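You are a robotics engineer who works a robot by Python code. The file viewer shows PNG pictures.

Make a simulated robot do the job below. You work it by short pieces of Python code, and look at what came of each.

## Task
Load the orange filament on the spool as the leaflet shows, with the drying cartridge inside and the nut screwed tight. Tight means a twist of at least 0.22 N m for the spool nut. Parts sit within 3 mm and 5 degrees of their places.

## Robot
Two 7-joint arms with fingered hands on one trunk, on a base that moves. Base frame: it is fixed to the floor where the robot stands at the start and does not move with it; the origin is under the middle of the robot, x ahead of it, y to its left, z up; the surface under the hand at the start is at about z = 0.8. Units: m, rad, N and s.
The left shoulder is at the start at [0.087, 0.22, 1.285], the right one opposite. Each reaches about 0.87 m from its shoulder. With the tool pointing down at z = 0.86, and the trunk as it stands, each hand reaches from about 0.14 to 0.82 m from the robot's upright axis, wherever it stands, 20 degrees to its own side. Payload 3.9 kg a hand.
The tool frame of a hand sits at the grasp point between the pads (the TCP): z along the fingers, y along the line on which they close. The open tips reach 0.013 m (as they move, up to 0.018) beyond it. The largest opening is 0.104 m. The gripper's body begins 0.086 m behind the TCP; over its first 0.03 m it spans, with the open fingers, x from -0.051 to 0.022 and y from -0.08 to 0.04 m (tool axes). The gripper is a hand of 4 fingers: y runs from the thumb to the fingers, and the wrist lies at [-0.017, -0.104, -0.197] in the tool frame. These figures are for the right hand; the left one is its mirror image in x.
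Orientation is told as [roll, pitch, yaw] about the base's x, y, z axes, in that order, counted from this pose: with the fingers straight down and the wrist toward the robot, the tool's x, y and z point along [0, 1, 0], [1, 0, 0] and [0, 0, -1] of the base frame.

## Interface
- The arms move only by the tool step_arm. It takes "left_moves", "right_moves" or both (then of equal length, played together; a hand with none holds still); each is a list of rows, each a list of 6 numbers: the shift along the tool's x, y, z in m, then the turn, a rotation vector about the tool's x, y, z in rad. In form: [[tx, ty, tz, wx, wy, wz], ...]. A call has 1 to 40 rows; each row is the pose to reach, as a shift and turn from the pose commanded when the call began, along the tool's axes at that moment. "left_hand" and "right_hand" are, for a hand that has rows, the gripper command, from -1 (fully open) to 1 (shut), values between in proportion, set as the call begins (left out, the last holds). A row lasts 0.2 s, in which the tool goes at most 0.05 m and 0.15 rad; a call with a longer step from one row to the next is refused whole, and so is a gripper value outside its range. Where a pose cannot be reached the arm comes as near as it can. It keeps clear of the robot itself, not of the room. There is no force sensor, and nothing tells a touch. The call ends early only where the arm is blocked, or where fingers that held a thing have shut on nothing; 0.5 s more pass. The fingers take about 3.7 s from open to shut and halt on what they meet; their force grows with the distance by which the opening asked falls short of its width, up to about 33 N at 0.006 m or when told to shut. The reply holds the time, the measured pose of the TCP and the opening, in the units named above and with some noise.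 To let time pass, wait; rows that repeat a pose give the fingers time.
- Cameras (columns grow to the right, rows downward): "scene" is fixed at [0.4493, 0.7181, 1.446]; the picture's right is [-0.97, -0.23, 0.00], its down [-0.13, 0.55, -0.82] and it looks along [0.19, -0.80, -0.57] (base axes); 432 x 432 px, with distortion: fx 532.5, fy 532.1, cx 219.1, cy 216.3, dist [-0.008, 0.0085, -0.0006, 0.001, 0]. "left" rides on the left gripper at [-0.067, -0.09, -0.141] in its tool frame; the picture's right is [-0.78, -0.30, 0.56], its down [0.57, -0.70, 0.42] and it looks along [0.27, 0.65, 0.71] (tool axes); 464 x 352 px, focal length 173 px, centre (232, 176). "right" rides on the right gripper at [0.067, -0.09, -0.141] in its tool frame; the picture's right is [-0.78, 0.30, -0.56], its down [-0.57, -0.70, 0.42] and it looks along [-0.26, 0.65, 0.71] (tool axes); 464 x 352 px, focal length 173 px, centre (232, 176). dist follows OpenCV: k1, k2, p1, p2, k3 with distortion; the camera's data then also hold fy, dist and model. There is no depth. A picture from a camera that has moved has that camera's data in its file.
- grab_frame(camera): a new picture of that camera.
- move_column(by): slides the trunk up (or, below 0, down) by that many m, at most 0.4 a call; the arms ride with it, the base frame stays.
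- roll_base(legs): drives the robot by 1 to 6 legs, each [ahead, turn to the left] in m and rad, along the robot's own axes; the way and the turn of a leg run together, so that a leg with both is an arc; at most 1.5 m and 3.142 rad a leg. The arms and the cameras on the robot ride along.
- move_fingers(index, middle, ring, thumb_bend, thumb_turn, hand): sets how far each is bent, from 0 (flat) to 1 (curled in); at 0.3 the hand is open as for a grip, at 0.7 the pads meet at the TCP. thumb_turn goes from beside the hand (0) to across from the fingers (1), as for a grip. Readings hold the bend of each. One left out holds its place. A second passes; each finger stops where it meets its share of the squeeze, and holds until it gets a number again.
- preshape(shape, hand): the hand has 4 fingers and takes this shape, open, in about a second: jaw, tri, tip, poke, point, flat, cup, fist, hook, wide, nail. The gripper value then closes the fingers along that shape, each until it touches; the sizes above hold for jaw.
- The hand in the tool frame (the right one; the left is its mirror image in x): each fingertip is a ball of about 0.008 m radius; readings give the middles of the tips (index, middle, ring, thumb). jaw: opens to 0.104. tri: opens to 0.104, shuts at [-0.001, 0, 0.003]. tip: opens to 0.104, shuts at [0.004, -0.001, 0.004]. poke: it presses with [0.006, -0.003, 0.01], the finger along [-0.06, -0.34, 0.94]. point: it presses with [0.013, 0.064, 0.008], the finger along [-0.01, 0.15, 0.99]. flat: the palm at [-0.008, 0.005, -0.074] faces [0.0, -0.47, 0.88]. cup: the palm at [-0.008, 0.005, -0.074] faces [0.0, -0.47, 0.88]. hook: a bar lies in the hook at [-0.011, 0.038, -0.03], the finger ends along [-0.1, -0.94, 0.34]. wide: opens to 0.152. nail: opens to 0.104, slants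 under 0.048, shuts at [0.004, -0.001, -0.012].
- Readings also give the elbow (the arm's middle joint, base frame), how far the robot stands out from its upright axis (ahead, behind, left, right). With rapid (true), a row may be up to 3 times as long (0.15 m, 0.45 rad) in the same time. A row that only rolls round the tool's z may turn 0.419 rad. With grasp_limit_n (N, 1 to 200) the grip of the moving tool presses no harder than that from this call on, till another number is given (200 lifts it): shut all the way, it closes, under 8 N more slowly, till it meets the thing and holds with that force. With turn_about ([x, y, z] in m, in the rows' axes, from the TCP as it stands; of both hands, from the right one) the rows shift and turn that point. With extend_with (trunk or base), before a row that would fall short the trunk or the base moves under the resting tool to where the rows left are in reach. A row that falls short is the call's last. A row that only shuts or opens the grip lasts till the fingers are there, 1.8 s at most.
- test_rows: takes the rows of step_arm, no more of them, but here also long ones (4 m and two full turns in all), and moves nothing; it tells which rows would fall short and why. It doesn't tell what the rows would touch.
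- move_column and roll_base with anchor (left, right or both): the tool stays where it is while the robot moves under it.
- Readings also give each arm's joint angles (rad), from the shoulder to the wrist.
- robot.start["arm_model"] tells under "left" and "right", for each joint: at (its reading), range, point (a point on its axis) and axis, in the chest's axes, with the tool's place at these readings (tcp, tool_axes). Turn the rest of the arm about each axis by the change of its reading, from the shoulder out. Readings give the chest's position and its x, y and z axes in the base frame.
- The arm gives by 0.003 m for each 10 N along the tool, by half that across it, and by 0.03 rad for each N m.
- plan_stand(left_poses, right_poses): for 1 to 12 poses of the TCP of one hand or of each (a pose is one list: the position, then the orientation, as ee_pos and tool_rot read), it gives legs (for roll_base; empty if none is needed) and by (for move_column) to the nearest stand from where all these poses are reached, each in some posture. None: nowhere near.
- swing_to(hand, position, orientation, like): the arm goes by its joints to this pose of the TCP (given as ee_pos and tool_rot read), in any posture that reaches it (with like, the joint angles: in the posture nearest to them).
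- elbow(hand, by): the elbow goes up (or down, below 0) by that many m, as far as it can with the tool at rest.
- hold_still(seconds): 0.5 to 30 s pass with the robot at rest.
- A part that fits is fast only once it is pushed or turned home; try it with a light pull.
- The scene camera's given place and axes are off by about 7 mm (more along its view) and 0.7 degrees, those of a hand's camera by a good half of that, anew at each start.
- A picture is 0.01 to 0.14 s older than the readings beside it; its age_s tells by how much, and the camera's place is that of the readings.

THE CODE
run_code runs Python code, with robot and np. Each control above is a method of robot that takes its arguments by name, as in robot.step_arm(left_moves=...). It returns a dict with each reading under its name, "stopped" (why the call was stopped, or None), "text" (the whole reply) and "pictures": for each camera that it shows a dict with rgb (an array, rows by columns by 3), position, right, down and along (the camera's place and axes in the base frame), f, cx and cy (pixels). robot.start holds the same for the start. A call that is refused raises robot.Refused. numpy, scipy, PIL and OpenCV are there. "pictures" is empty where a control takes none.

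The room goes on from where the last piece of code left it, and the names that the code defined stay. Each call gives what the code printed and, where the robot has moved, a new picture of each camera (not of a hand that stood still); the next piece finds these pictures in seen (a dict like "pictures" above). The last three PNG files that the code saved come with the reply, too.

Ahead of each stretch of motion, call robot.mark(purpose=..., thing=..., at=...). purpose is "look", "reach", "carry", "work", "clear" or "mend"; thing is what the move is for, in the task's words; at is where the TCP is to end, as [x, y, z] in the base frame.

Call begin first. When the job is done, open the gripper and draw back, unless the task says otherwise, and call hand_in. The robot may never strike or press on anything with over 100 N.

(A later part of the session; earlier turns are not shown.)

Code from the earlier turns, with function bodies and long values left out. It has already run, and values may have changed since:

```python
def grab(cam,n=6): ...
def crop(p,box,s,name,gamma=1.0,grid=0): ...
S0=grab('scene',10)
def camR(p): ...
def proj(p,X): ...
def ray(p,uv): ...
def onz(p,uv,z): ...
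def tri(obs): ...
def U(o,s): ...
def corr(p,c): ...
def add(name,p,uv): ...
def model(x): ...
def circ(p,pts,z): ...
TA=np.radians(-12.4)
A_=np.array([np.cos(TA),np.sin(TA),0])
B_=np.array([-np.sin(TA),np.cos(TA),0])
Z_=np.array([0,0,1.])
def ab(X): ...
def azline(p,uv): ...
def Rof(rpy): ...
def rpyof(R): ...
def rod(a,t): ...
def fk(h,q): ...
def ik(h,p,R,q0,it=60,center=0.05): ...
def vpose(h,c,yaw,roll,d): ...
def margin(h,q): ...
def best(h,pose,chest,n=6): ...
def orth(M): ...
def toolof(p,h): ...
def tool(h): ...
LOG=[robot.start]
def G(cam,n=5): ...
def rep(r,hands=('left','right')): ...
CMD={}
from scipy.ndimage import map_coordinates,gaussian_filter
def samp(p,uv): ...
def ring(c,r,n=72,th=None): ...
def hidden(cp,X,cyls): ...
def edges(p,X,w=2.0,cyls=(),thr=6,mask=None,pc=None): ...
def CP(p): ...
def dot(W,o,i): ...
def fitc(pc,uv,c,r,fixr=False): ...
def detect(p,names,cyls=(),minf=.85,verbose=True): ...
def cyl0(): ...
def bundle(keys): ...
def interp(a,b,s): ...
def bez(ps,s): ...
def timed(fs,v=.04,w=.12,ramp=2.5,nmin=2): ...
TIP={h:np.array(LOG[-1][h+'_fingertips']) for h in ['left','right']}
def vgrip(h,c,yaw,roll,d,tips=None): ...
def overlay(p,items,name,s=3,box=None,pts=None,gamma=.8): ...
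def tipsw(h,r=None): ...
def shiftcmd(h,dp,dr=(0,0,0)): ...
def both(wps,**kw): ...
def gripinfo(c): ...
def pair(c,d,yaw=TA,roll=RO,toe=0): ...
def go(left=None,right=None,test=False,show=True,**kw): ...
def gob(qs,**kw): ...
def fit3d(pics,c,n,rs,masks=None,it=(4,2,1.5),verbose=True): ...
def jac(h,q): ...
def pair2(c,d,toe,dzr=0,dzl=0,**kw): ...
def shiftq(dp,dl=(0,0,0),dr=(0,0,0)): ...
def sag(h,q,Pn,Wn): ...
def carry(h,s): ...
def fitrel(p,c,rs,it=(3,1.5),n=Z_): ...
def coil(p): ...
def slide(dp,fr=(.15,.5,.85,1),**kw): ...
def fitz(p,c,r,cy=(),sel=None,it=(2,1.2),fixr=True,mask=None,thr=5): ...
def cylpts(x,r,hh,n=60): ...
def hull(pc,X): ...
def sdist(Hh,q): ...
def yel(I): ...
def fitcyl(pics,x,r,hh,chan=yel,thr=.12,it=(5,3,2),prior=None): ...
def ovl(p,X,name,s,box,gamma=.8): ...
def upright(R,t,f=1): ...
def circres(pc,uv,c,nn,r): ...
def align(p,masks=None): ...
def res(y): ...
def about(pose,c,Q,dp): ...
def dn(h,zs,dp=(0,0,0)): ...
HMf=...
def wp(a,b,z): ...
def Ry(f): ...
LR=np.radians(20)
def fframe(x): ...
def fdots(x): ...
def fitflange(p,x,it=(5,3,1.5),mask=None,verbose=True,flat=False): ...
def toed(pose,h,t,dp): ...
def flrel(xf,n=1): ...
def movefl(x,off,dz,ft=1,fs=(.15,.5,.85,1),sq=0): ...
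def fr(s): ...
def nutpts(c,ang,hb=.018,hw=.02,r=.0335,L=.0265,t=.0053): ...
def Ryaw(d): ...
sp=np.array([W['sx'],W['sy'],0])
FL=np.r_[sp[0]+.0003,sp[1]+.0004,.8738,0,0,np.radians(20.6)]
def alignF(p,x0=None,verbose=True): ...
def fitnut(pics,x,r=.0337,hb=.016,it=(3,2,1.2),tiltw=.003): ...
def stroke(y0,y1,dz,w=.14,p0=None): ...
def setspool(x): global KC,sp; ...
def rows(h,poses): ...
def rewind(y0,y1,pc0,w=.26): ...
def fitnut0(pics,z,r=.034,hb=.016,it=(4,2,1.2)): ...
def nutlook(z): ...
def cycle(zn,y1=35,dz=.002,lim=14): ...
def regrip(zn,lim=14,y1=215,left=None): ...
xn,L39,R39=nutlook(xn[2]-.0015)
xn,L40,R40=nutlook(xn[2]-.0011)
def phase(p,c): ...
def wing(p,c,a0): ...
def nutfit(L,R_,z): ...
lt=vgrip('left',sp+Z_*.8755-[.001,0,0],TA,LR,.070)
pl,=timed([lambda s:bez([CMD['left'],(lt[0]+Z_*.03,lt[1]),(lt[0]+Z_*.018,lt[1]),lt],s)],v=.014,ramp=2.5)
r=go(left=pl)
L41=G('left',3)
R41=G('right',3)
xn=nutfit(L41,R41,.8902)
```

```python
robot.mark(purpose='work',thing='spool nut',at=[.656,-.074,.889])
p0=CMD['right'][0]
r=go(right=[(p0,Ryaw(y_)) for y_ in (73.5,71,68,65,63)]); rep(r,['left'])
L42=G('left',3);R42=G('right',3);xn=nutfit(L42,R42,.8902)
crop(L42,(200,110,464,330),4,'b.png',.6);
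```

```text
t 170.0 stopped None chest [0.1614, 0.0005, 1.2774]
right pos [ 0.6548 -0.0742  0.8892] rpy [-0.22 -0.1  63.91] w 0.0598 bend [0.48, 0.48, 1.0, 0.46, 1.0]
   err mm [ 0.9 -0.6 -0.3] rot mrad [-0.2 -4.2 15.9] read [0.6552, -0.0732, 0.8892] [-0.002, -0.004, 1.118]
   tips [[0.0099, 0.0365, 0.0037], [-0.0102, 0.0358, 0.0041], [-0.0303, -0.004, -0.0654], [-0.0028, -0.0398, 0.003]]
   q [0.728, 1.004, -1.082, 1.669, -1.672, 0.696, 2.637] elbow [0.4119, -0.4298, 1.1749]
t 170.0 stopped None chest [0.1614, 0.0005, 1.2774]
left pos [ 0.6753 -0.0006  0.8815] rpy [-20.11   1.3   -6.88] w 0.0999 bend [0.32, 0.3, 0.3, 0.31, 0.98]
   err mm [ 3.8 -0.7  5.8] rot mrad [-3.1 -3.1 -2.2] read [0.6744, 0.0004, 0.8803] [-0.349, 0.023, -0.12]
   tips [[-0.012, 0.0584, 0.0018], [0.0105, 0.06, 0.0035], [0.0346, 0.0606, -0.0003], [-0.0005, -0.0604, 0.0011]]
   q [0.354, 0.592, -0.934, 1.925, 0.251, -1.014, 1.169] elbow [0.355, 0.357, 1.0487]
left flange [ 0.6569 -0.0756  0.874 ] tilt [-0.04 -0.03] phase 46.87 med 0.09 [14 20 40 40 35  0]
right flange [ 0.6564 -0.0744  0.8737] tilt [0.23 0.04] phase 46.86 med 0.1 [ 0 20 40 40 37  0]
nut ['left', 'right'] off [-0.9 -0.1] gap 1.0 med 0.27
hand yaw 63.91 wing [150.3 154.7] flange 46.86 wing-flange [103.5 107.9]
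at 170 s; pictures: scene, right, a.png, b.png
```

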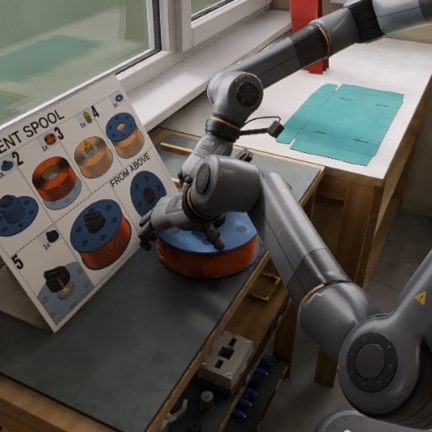

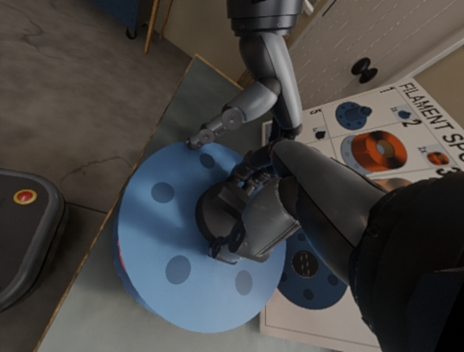

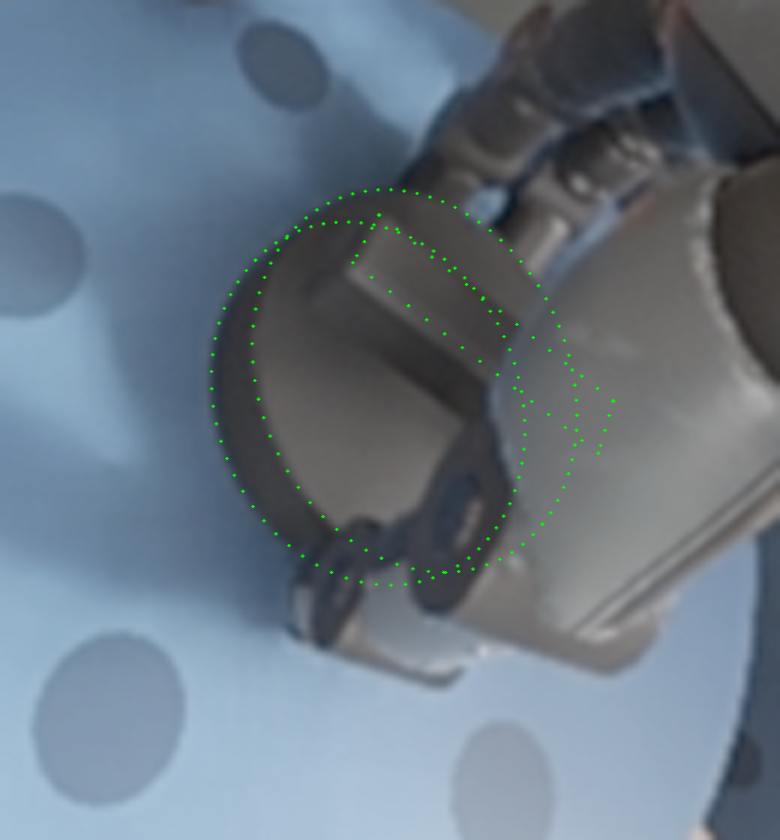

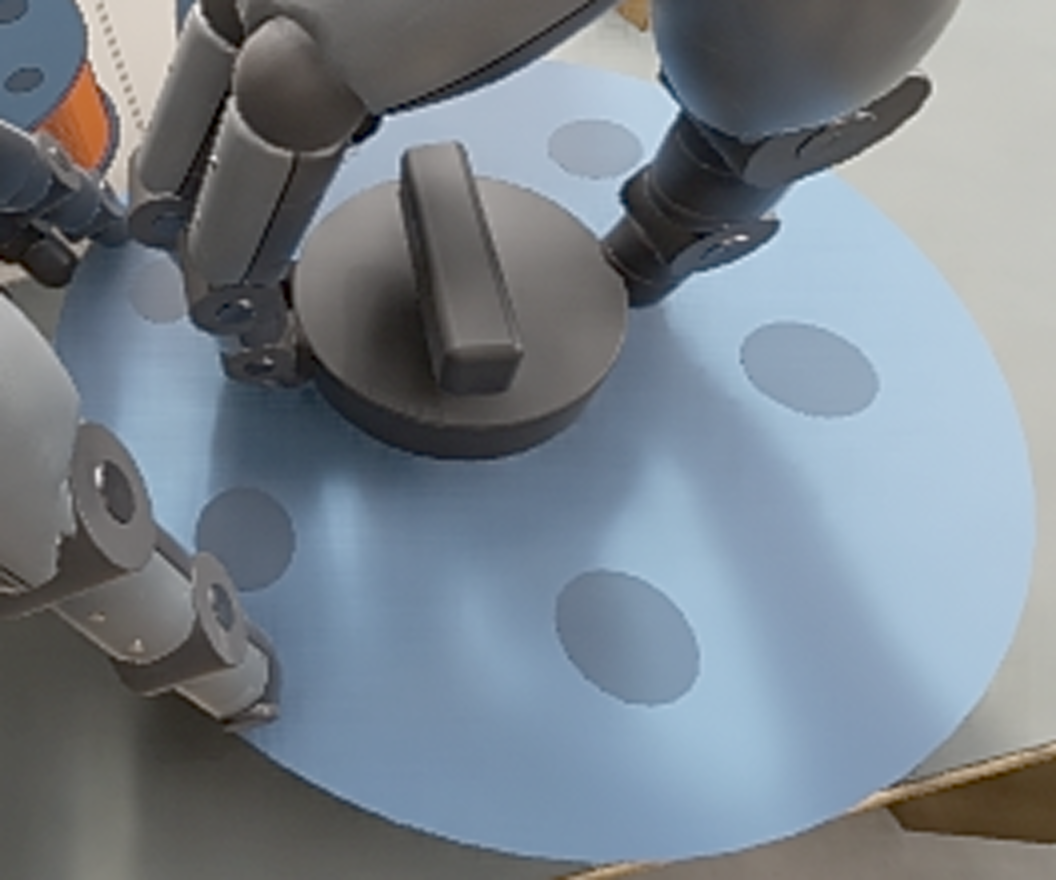

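```python
r_load=LOG[-1]
r=go(right=dn('right',(-.0015,-.003)))
L43=G('left',3);R43=G('right',3);xn=nutfit(L43,R43,.8905)
robot.mark(purpose='clear',thing='spool nut',at=[.62,-.2,1.0])
r=go(right=dn('right',(0,)),right_hand=-.7)
for rr in (r_load,r):
    p,R,_,_=fk('right',np.array(rr['right_joint angles'])); print('yaw by joints',rpyof(R)[2].round(4),'read',rr['right_tool_rot'][2])
L44=G('left',3);R44=G('right',3);xn=nutfit(L44,R44,.8905)
```

```text
t 170.9 stopped None chest [0.1633, 0.0002, 1.2775]
right pos [ 0.6551 -0.0738  0.8906] rpy [-0.1  -0.06 63.92] w 0.0594 bend [0.48, 0.49, 1.0, 0.46, 0.99]
   err mm [ 1.2 -0.2 -1.9] rot mrad [ 0.2 -2.  16.1] read [0.6553, -0.0733, 0.8894] [-0.001, -0.004, 1.115]
   tips [[0.0099, 0.0365, 0.0037], [-0.0102, 0.0358, 0.0041], [-0.0303, -0.004, -0.0654], [0.0005, -0.0412, 0.0037]]
   q [0.73, 1.005, -1.08, 1.672, -1.674, 0.7, 2.642] elbow [0.4131, -0.4294, 1.1737]
left flange [ 0.6545 -0.0761  0.8739] tilt [0.09 0.05] phase 45.25 med 0.08 [14 18 40 40 32  0]
right flange [ 0.655  -0.0736  0.8745] tilt [ 0.18 -0.12] phase 45.3 med 0.09 [ 0 20 40 40 35  0]
nut ['left', 'right'] off [-0.9 -0.1] gap 1.1 med 0.29
hand yaw 63.92 wing [148.5 153.1] flange 45.27 wing-flange [103.2 107.8]
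t 173.2 stopped None chest [0.1617, -0.0003, 1.2768]
right pos [ 0.654  -0.0751  0.8918] rpy [-0.21 -0.14 63.25] w 0.0873 bend [0.36, 0.36, 0.95, 0.37, 0.98]
   err mm [ 0.1 -1.5 -0.7] rot mrad [ 0.5 -4.3  4.3] read [0.6549, -0.073, 0.8923] [-0.002, -0.003, 1.102]
   tips [[0.0117, 0.0516, 0.004], [-0.0113, 0.0516, 0.0036], [-0.0293, -0.0074, -0.0544], [0.0, -0.0529, 0.0029]]
   q [0.731, 1.009, -1.079, 1.677, -1.682, 0.698, 2.663] elbow [0.4162, -0.432, 1.1724]
yaw by joints 1.1186 read 1.118
yaw by joints 1.1048 read 1.102
left flange [ 0.6541 -0.0744  0.8752] tilt [ 0.14 -0.07] phase 45.25 med 0.09 [11 14 40 40 40 16]
right flange [ 0.6535 -0.0748  0.873 ] tilt [0.26 0.1 ] phase 45.29 med 0.09 [ 0 18 40 40 34  0]
nut ['left', 'right'] off [-0.9 -0.1] gap 1.0 med 0.22
hand yaw 63.25 wing [148.7 150.5] flange 45.27 wing-flange [103.4 105.2]
at 174 s; pictures: scene, right, left, a.png, b.png
```

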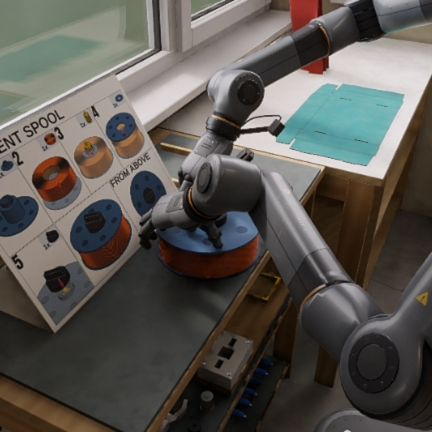

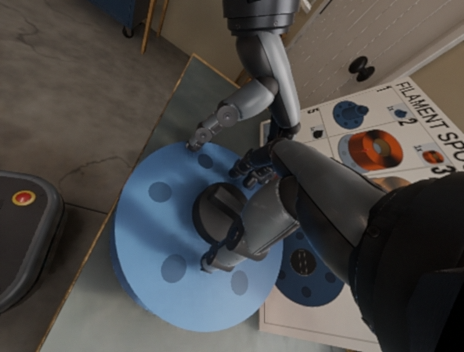

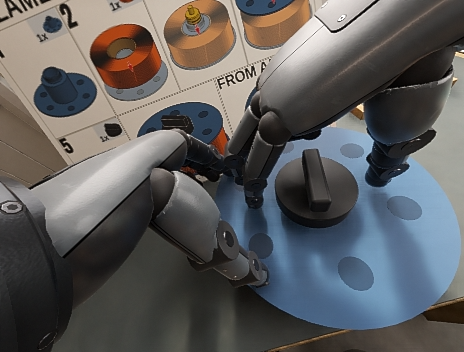

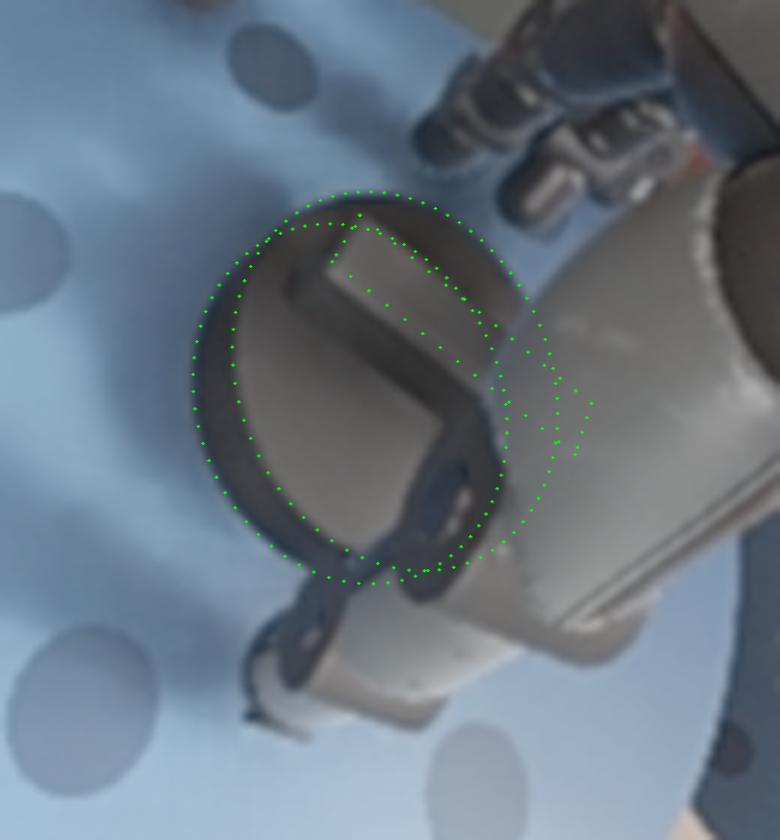

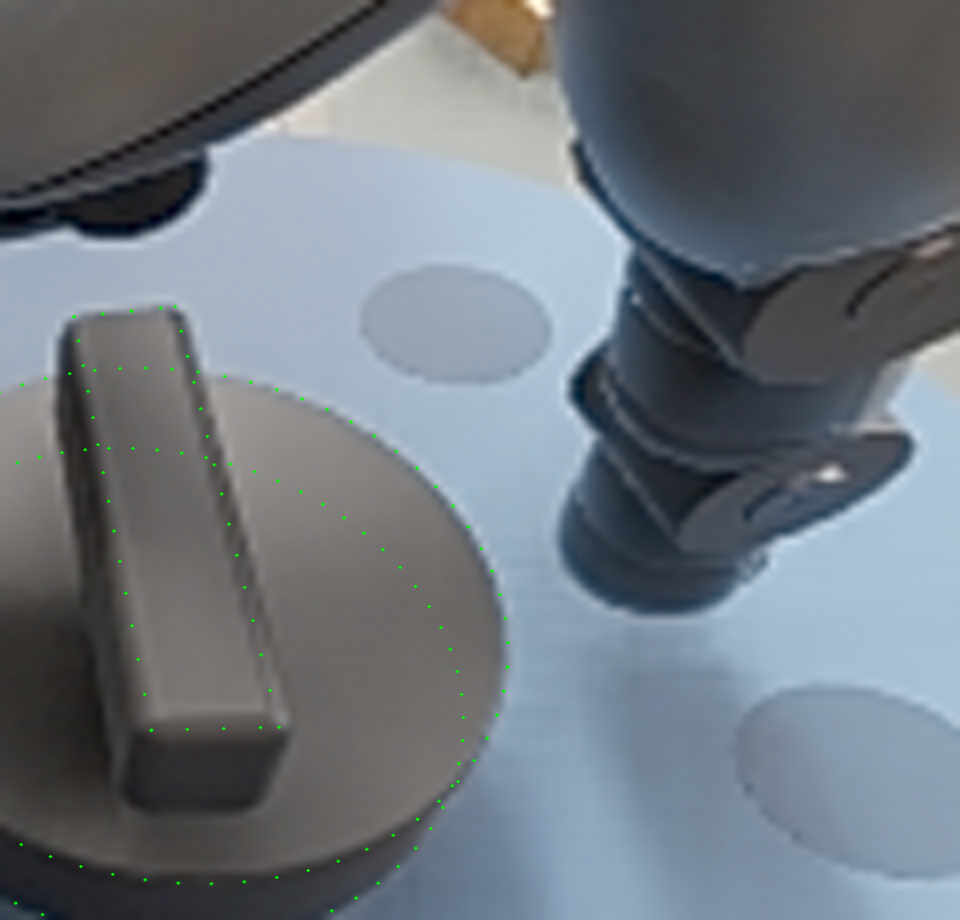

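```python
cl,cr=CMD['left'],CMD['right']
lt=(np.array([.60,.20,1.02]),Rof([-.15,0,-.1])); rt=(np.array([.60,-.25,1.0]),Ryaw(55))
robot.mark(purpose='clear',thing='loaded spool',at=[.60,-.25,1.0])
pl,pr=timed([lambda s:bez([cl,(cl[0]+Z_*.07+B_*.005,cl[1]),(cl[0]+Z_*.1+B_*.08-A_*.03,cl[1]),lt],s),lambda s:bez([cr,(cr[0]+Z_*.08,cr[1]),(cr[0]+Z_*.11-B_*.04,cr[1]),rt],s)],v=.035,ramp=3.5)
go(pl,pr,test=True)
r=go(pl,pr,right_hand=-1,left_hand=-1)
S45=G('scene',6);L45=G('left',4);R45=G('right',4)
xf=fitflange(L45,FL);fitflange(R45,FL)
crop(R45,(20,20,240,240),5,'a.png',.7);crop(L45,(280,80,464,260),6,'b.png',.7);crop(S45,(130,130,320,300),6,'c.png',.6);
```

```text
11 every row is in reach
left fingertips at the last pose, as now bent (base frame): [[0.651, 0.184, 1.017], [0.662, 0.204, 1.015], [0.664, 0.229, 1.015], [0.543, 0.205, 1.02]]
right fingertips at the last pose, as now bent (base frame): [[0.621, -0.201, 0.996], [0.641, -0.213, 0.996], [0.622, -0.272, 1.054], [0.571, -0.293, 0.997]]
t 177.4 stopped None chest [0.1614, -0.0007, 1.2776]
left pos [0.6009 0.2012 1.0233] rpy [-8.62  0.1  -5.66] w 0.1038 bend [0.3, 0.3, 0.3, 0.3, 0.97]
   err mm [0.9 1.2 3.3] rot mrad [-0.3  1.8  1.1] read [0.5999, 0.2023, 1.0209] [-0.152, 0.002, -0.098]
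   tips [[-0.0127, 0.0585, 0.0027], [0.0105, 0.06, 0.0035], [0.0346, 0.0606, -0.0003], [0.0, -0.0604, 0.0014]]
   q [-0.105, 0.342, -0.166, 2.51, 0.321, -1.648, 0.386] elbow [0.2302, 0.3169, 1.0004]
right pos [ 0.6016 -0.2502  0.9992] rpy [-0.07 -0.17 55.29] w 0.0931 bend [0.31, 0.3, 0.95, 0.37, 0.98]
   err mm [ 1.6 -0.2 -0.8] rot mrad [ 1.8 -2.7  5.1] read [0.6027, -0.249, 0.998] [-0.003, -0.006, 0.964]
   tips [[0.0119, 0.0588, 0.0032], [-0.011, 0.0601, 0.0041], [-0.0293, -0.0074, -0.0544], [-0.0001, -0.0601, 0.0016]]
   q [0.354, 1.735, -0.764, 2.018, -1.049, 0.599, 2.265] elbow [0.2802, -0.5091, 1.3132]
left flange [ 0.6536 -0.0745  0.8758] tilt [-0.07 -0.13] phase 45.17 med 0.12 [40 40 40 25 40 40]
right flange [ 0.6544 -0.0736  0.8736] tilt [ 0.16 -0.01] phase 45.32 med 0.35 [36 40 40 40 40 28]
at 178 s; pictures: scene, right, left, a.png, b.png, c.png
```

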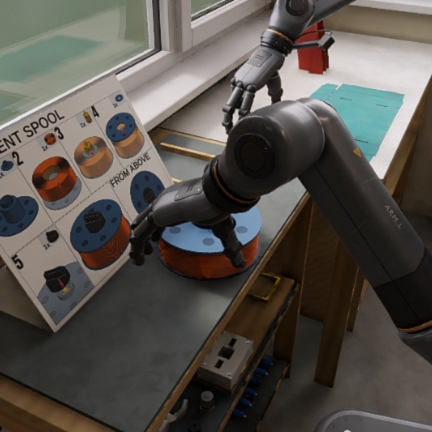

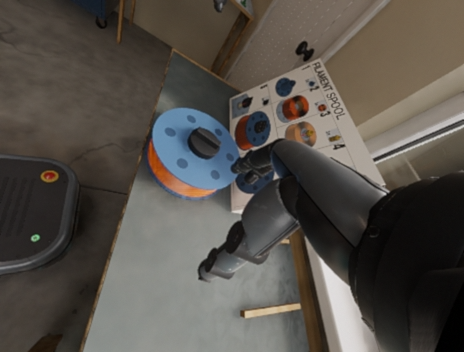

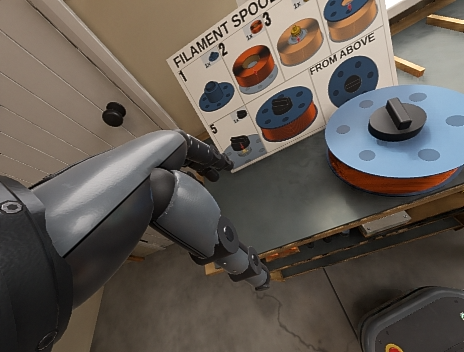

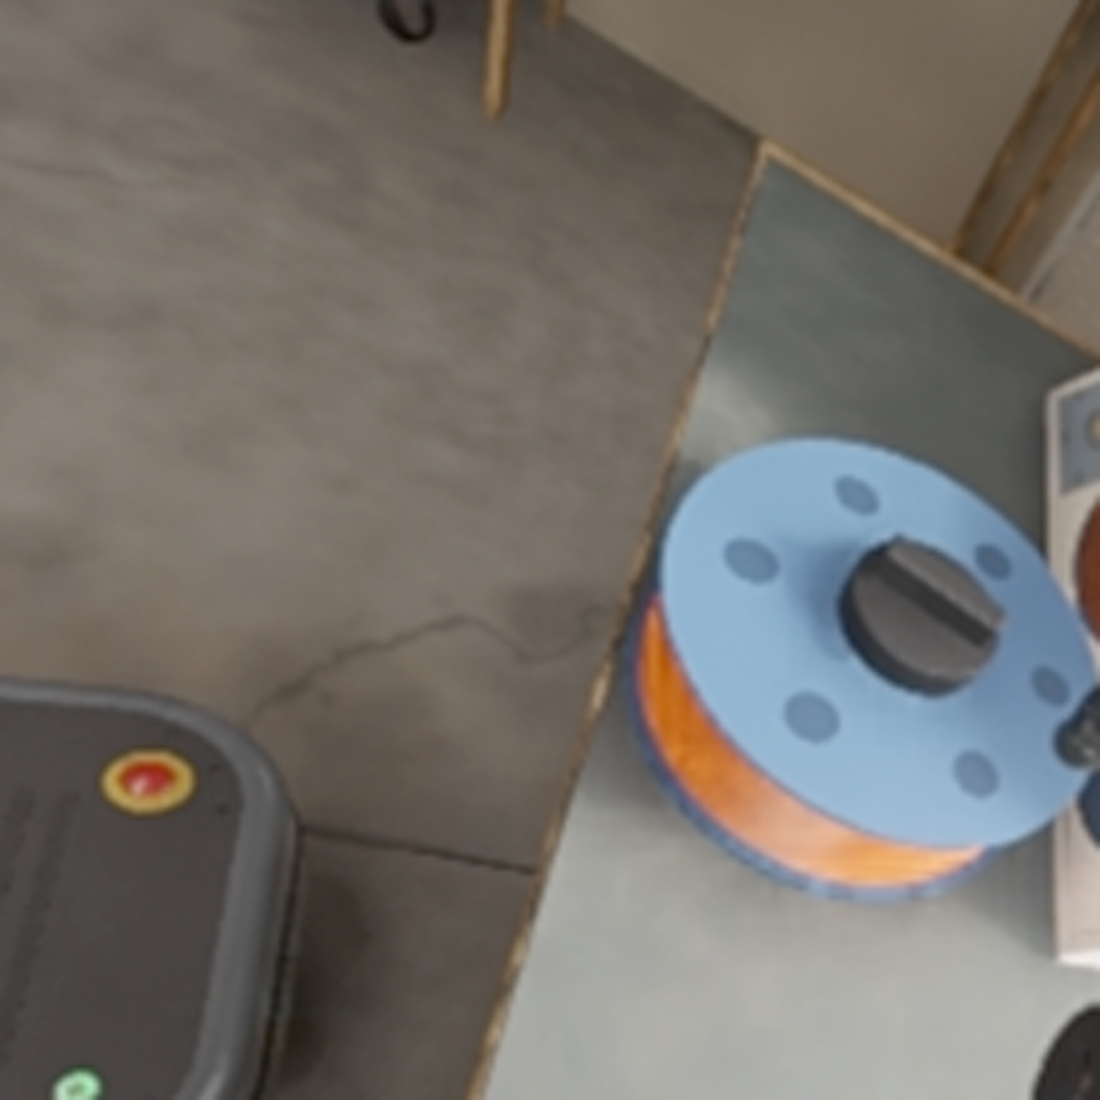

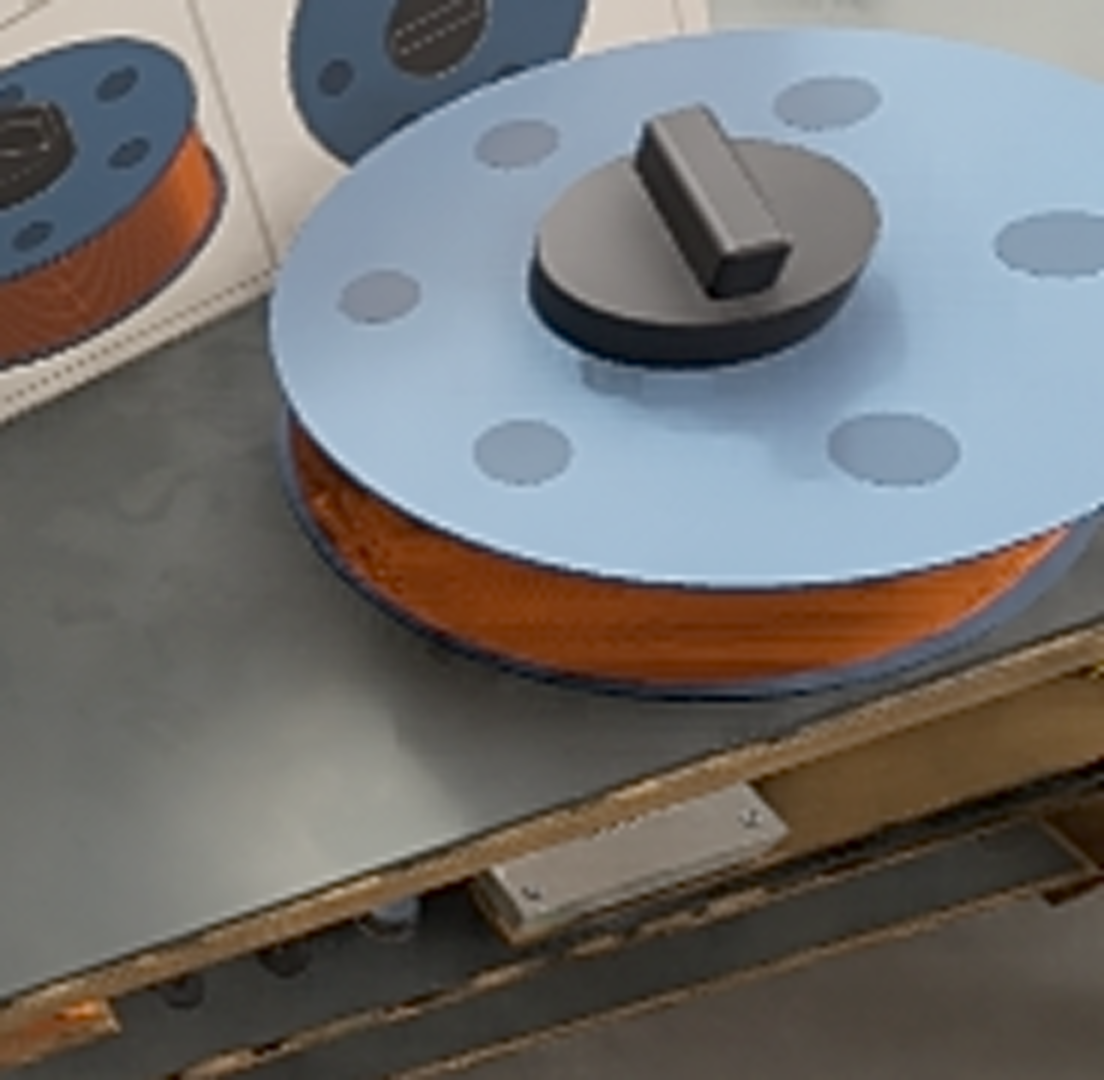

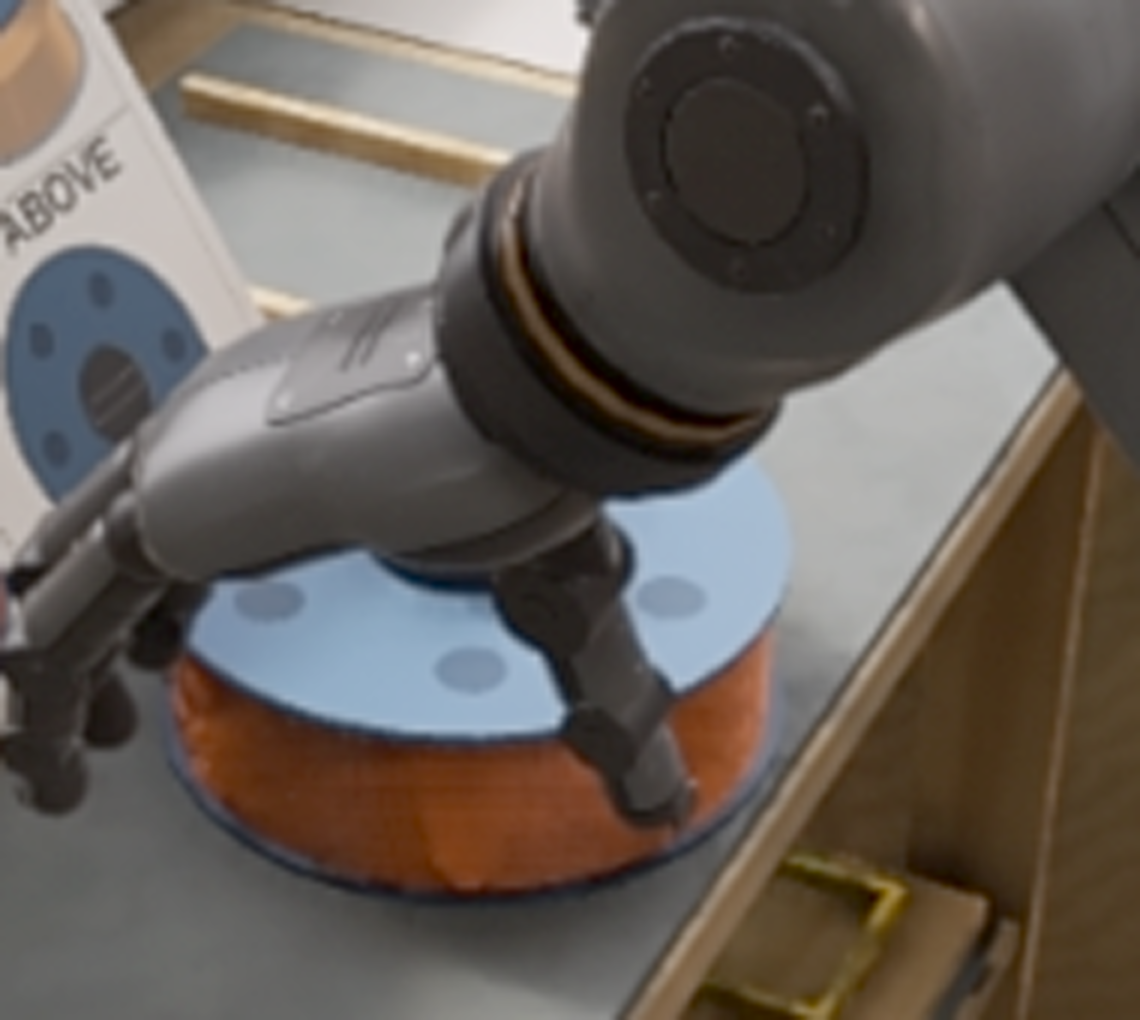

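```python
setspool([.654,-.0742]);alignF(L45);alignF(R45)
x=fitnut0([L45,R45],.8905); fitnut([L45,R45],np.r_[x,0,0],r=.034)
print('wing-flange',np.degrees(wing(L45,x,np.radians(149))-FL[5]))
print('leaflet change',np.abs(S45['rgb'][110:200,10:120].astype(float)/S45['rgb'][110:200,10:120].mean()-S0['rgb'][110:200,10:120]/S0['rgb'][110:200,10:120].mean()).mean())
```

```text
left flange [ 0.6536 -0.0745  0.8758] tilt [-0.07 -0.13] phase 45.17 med 0.12 [40 40 40 25 40 40]
right flange [ 0.6544 -0.0736  0.8736] tilt [ 0.12 -0.03] phase 45.29 med 0.35 [36 40 40 40 40 28]
nut ['left', 'right'] off [-0.9 -0.1] gap 0.9 med 0.42
nut top off mm [-0.7 -0.4] z 0.8907 gap to flange mm 0.9 tilt [ 0.8 -0.7] med 0.34 [111, 53, 110, 53]
wing-flange 103.53290347863295
leaflet change 0.009523743531891147
at 178 s; pictures: none, as the robot has not moved
```

Request:
hand_in()

```text
Handed in.
```

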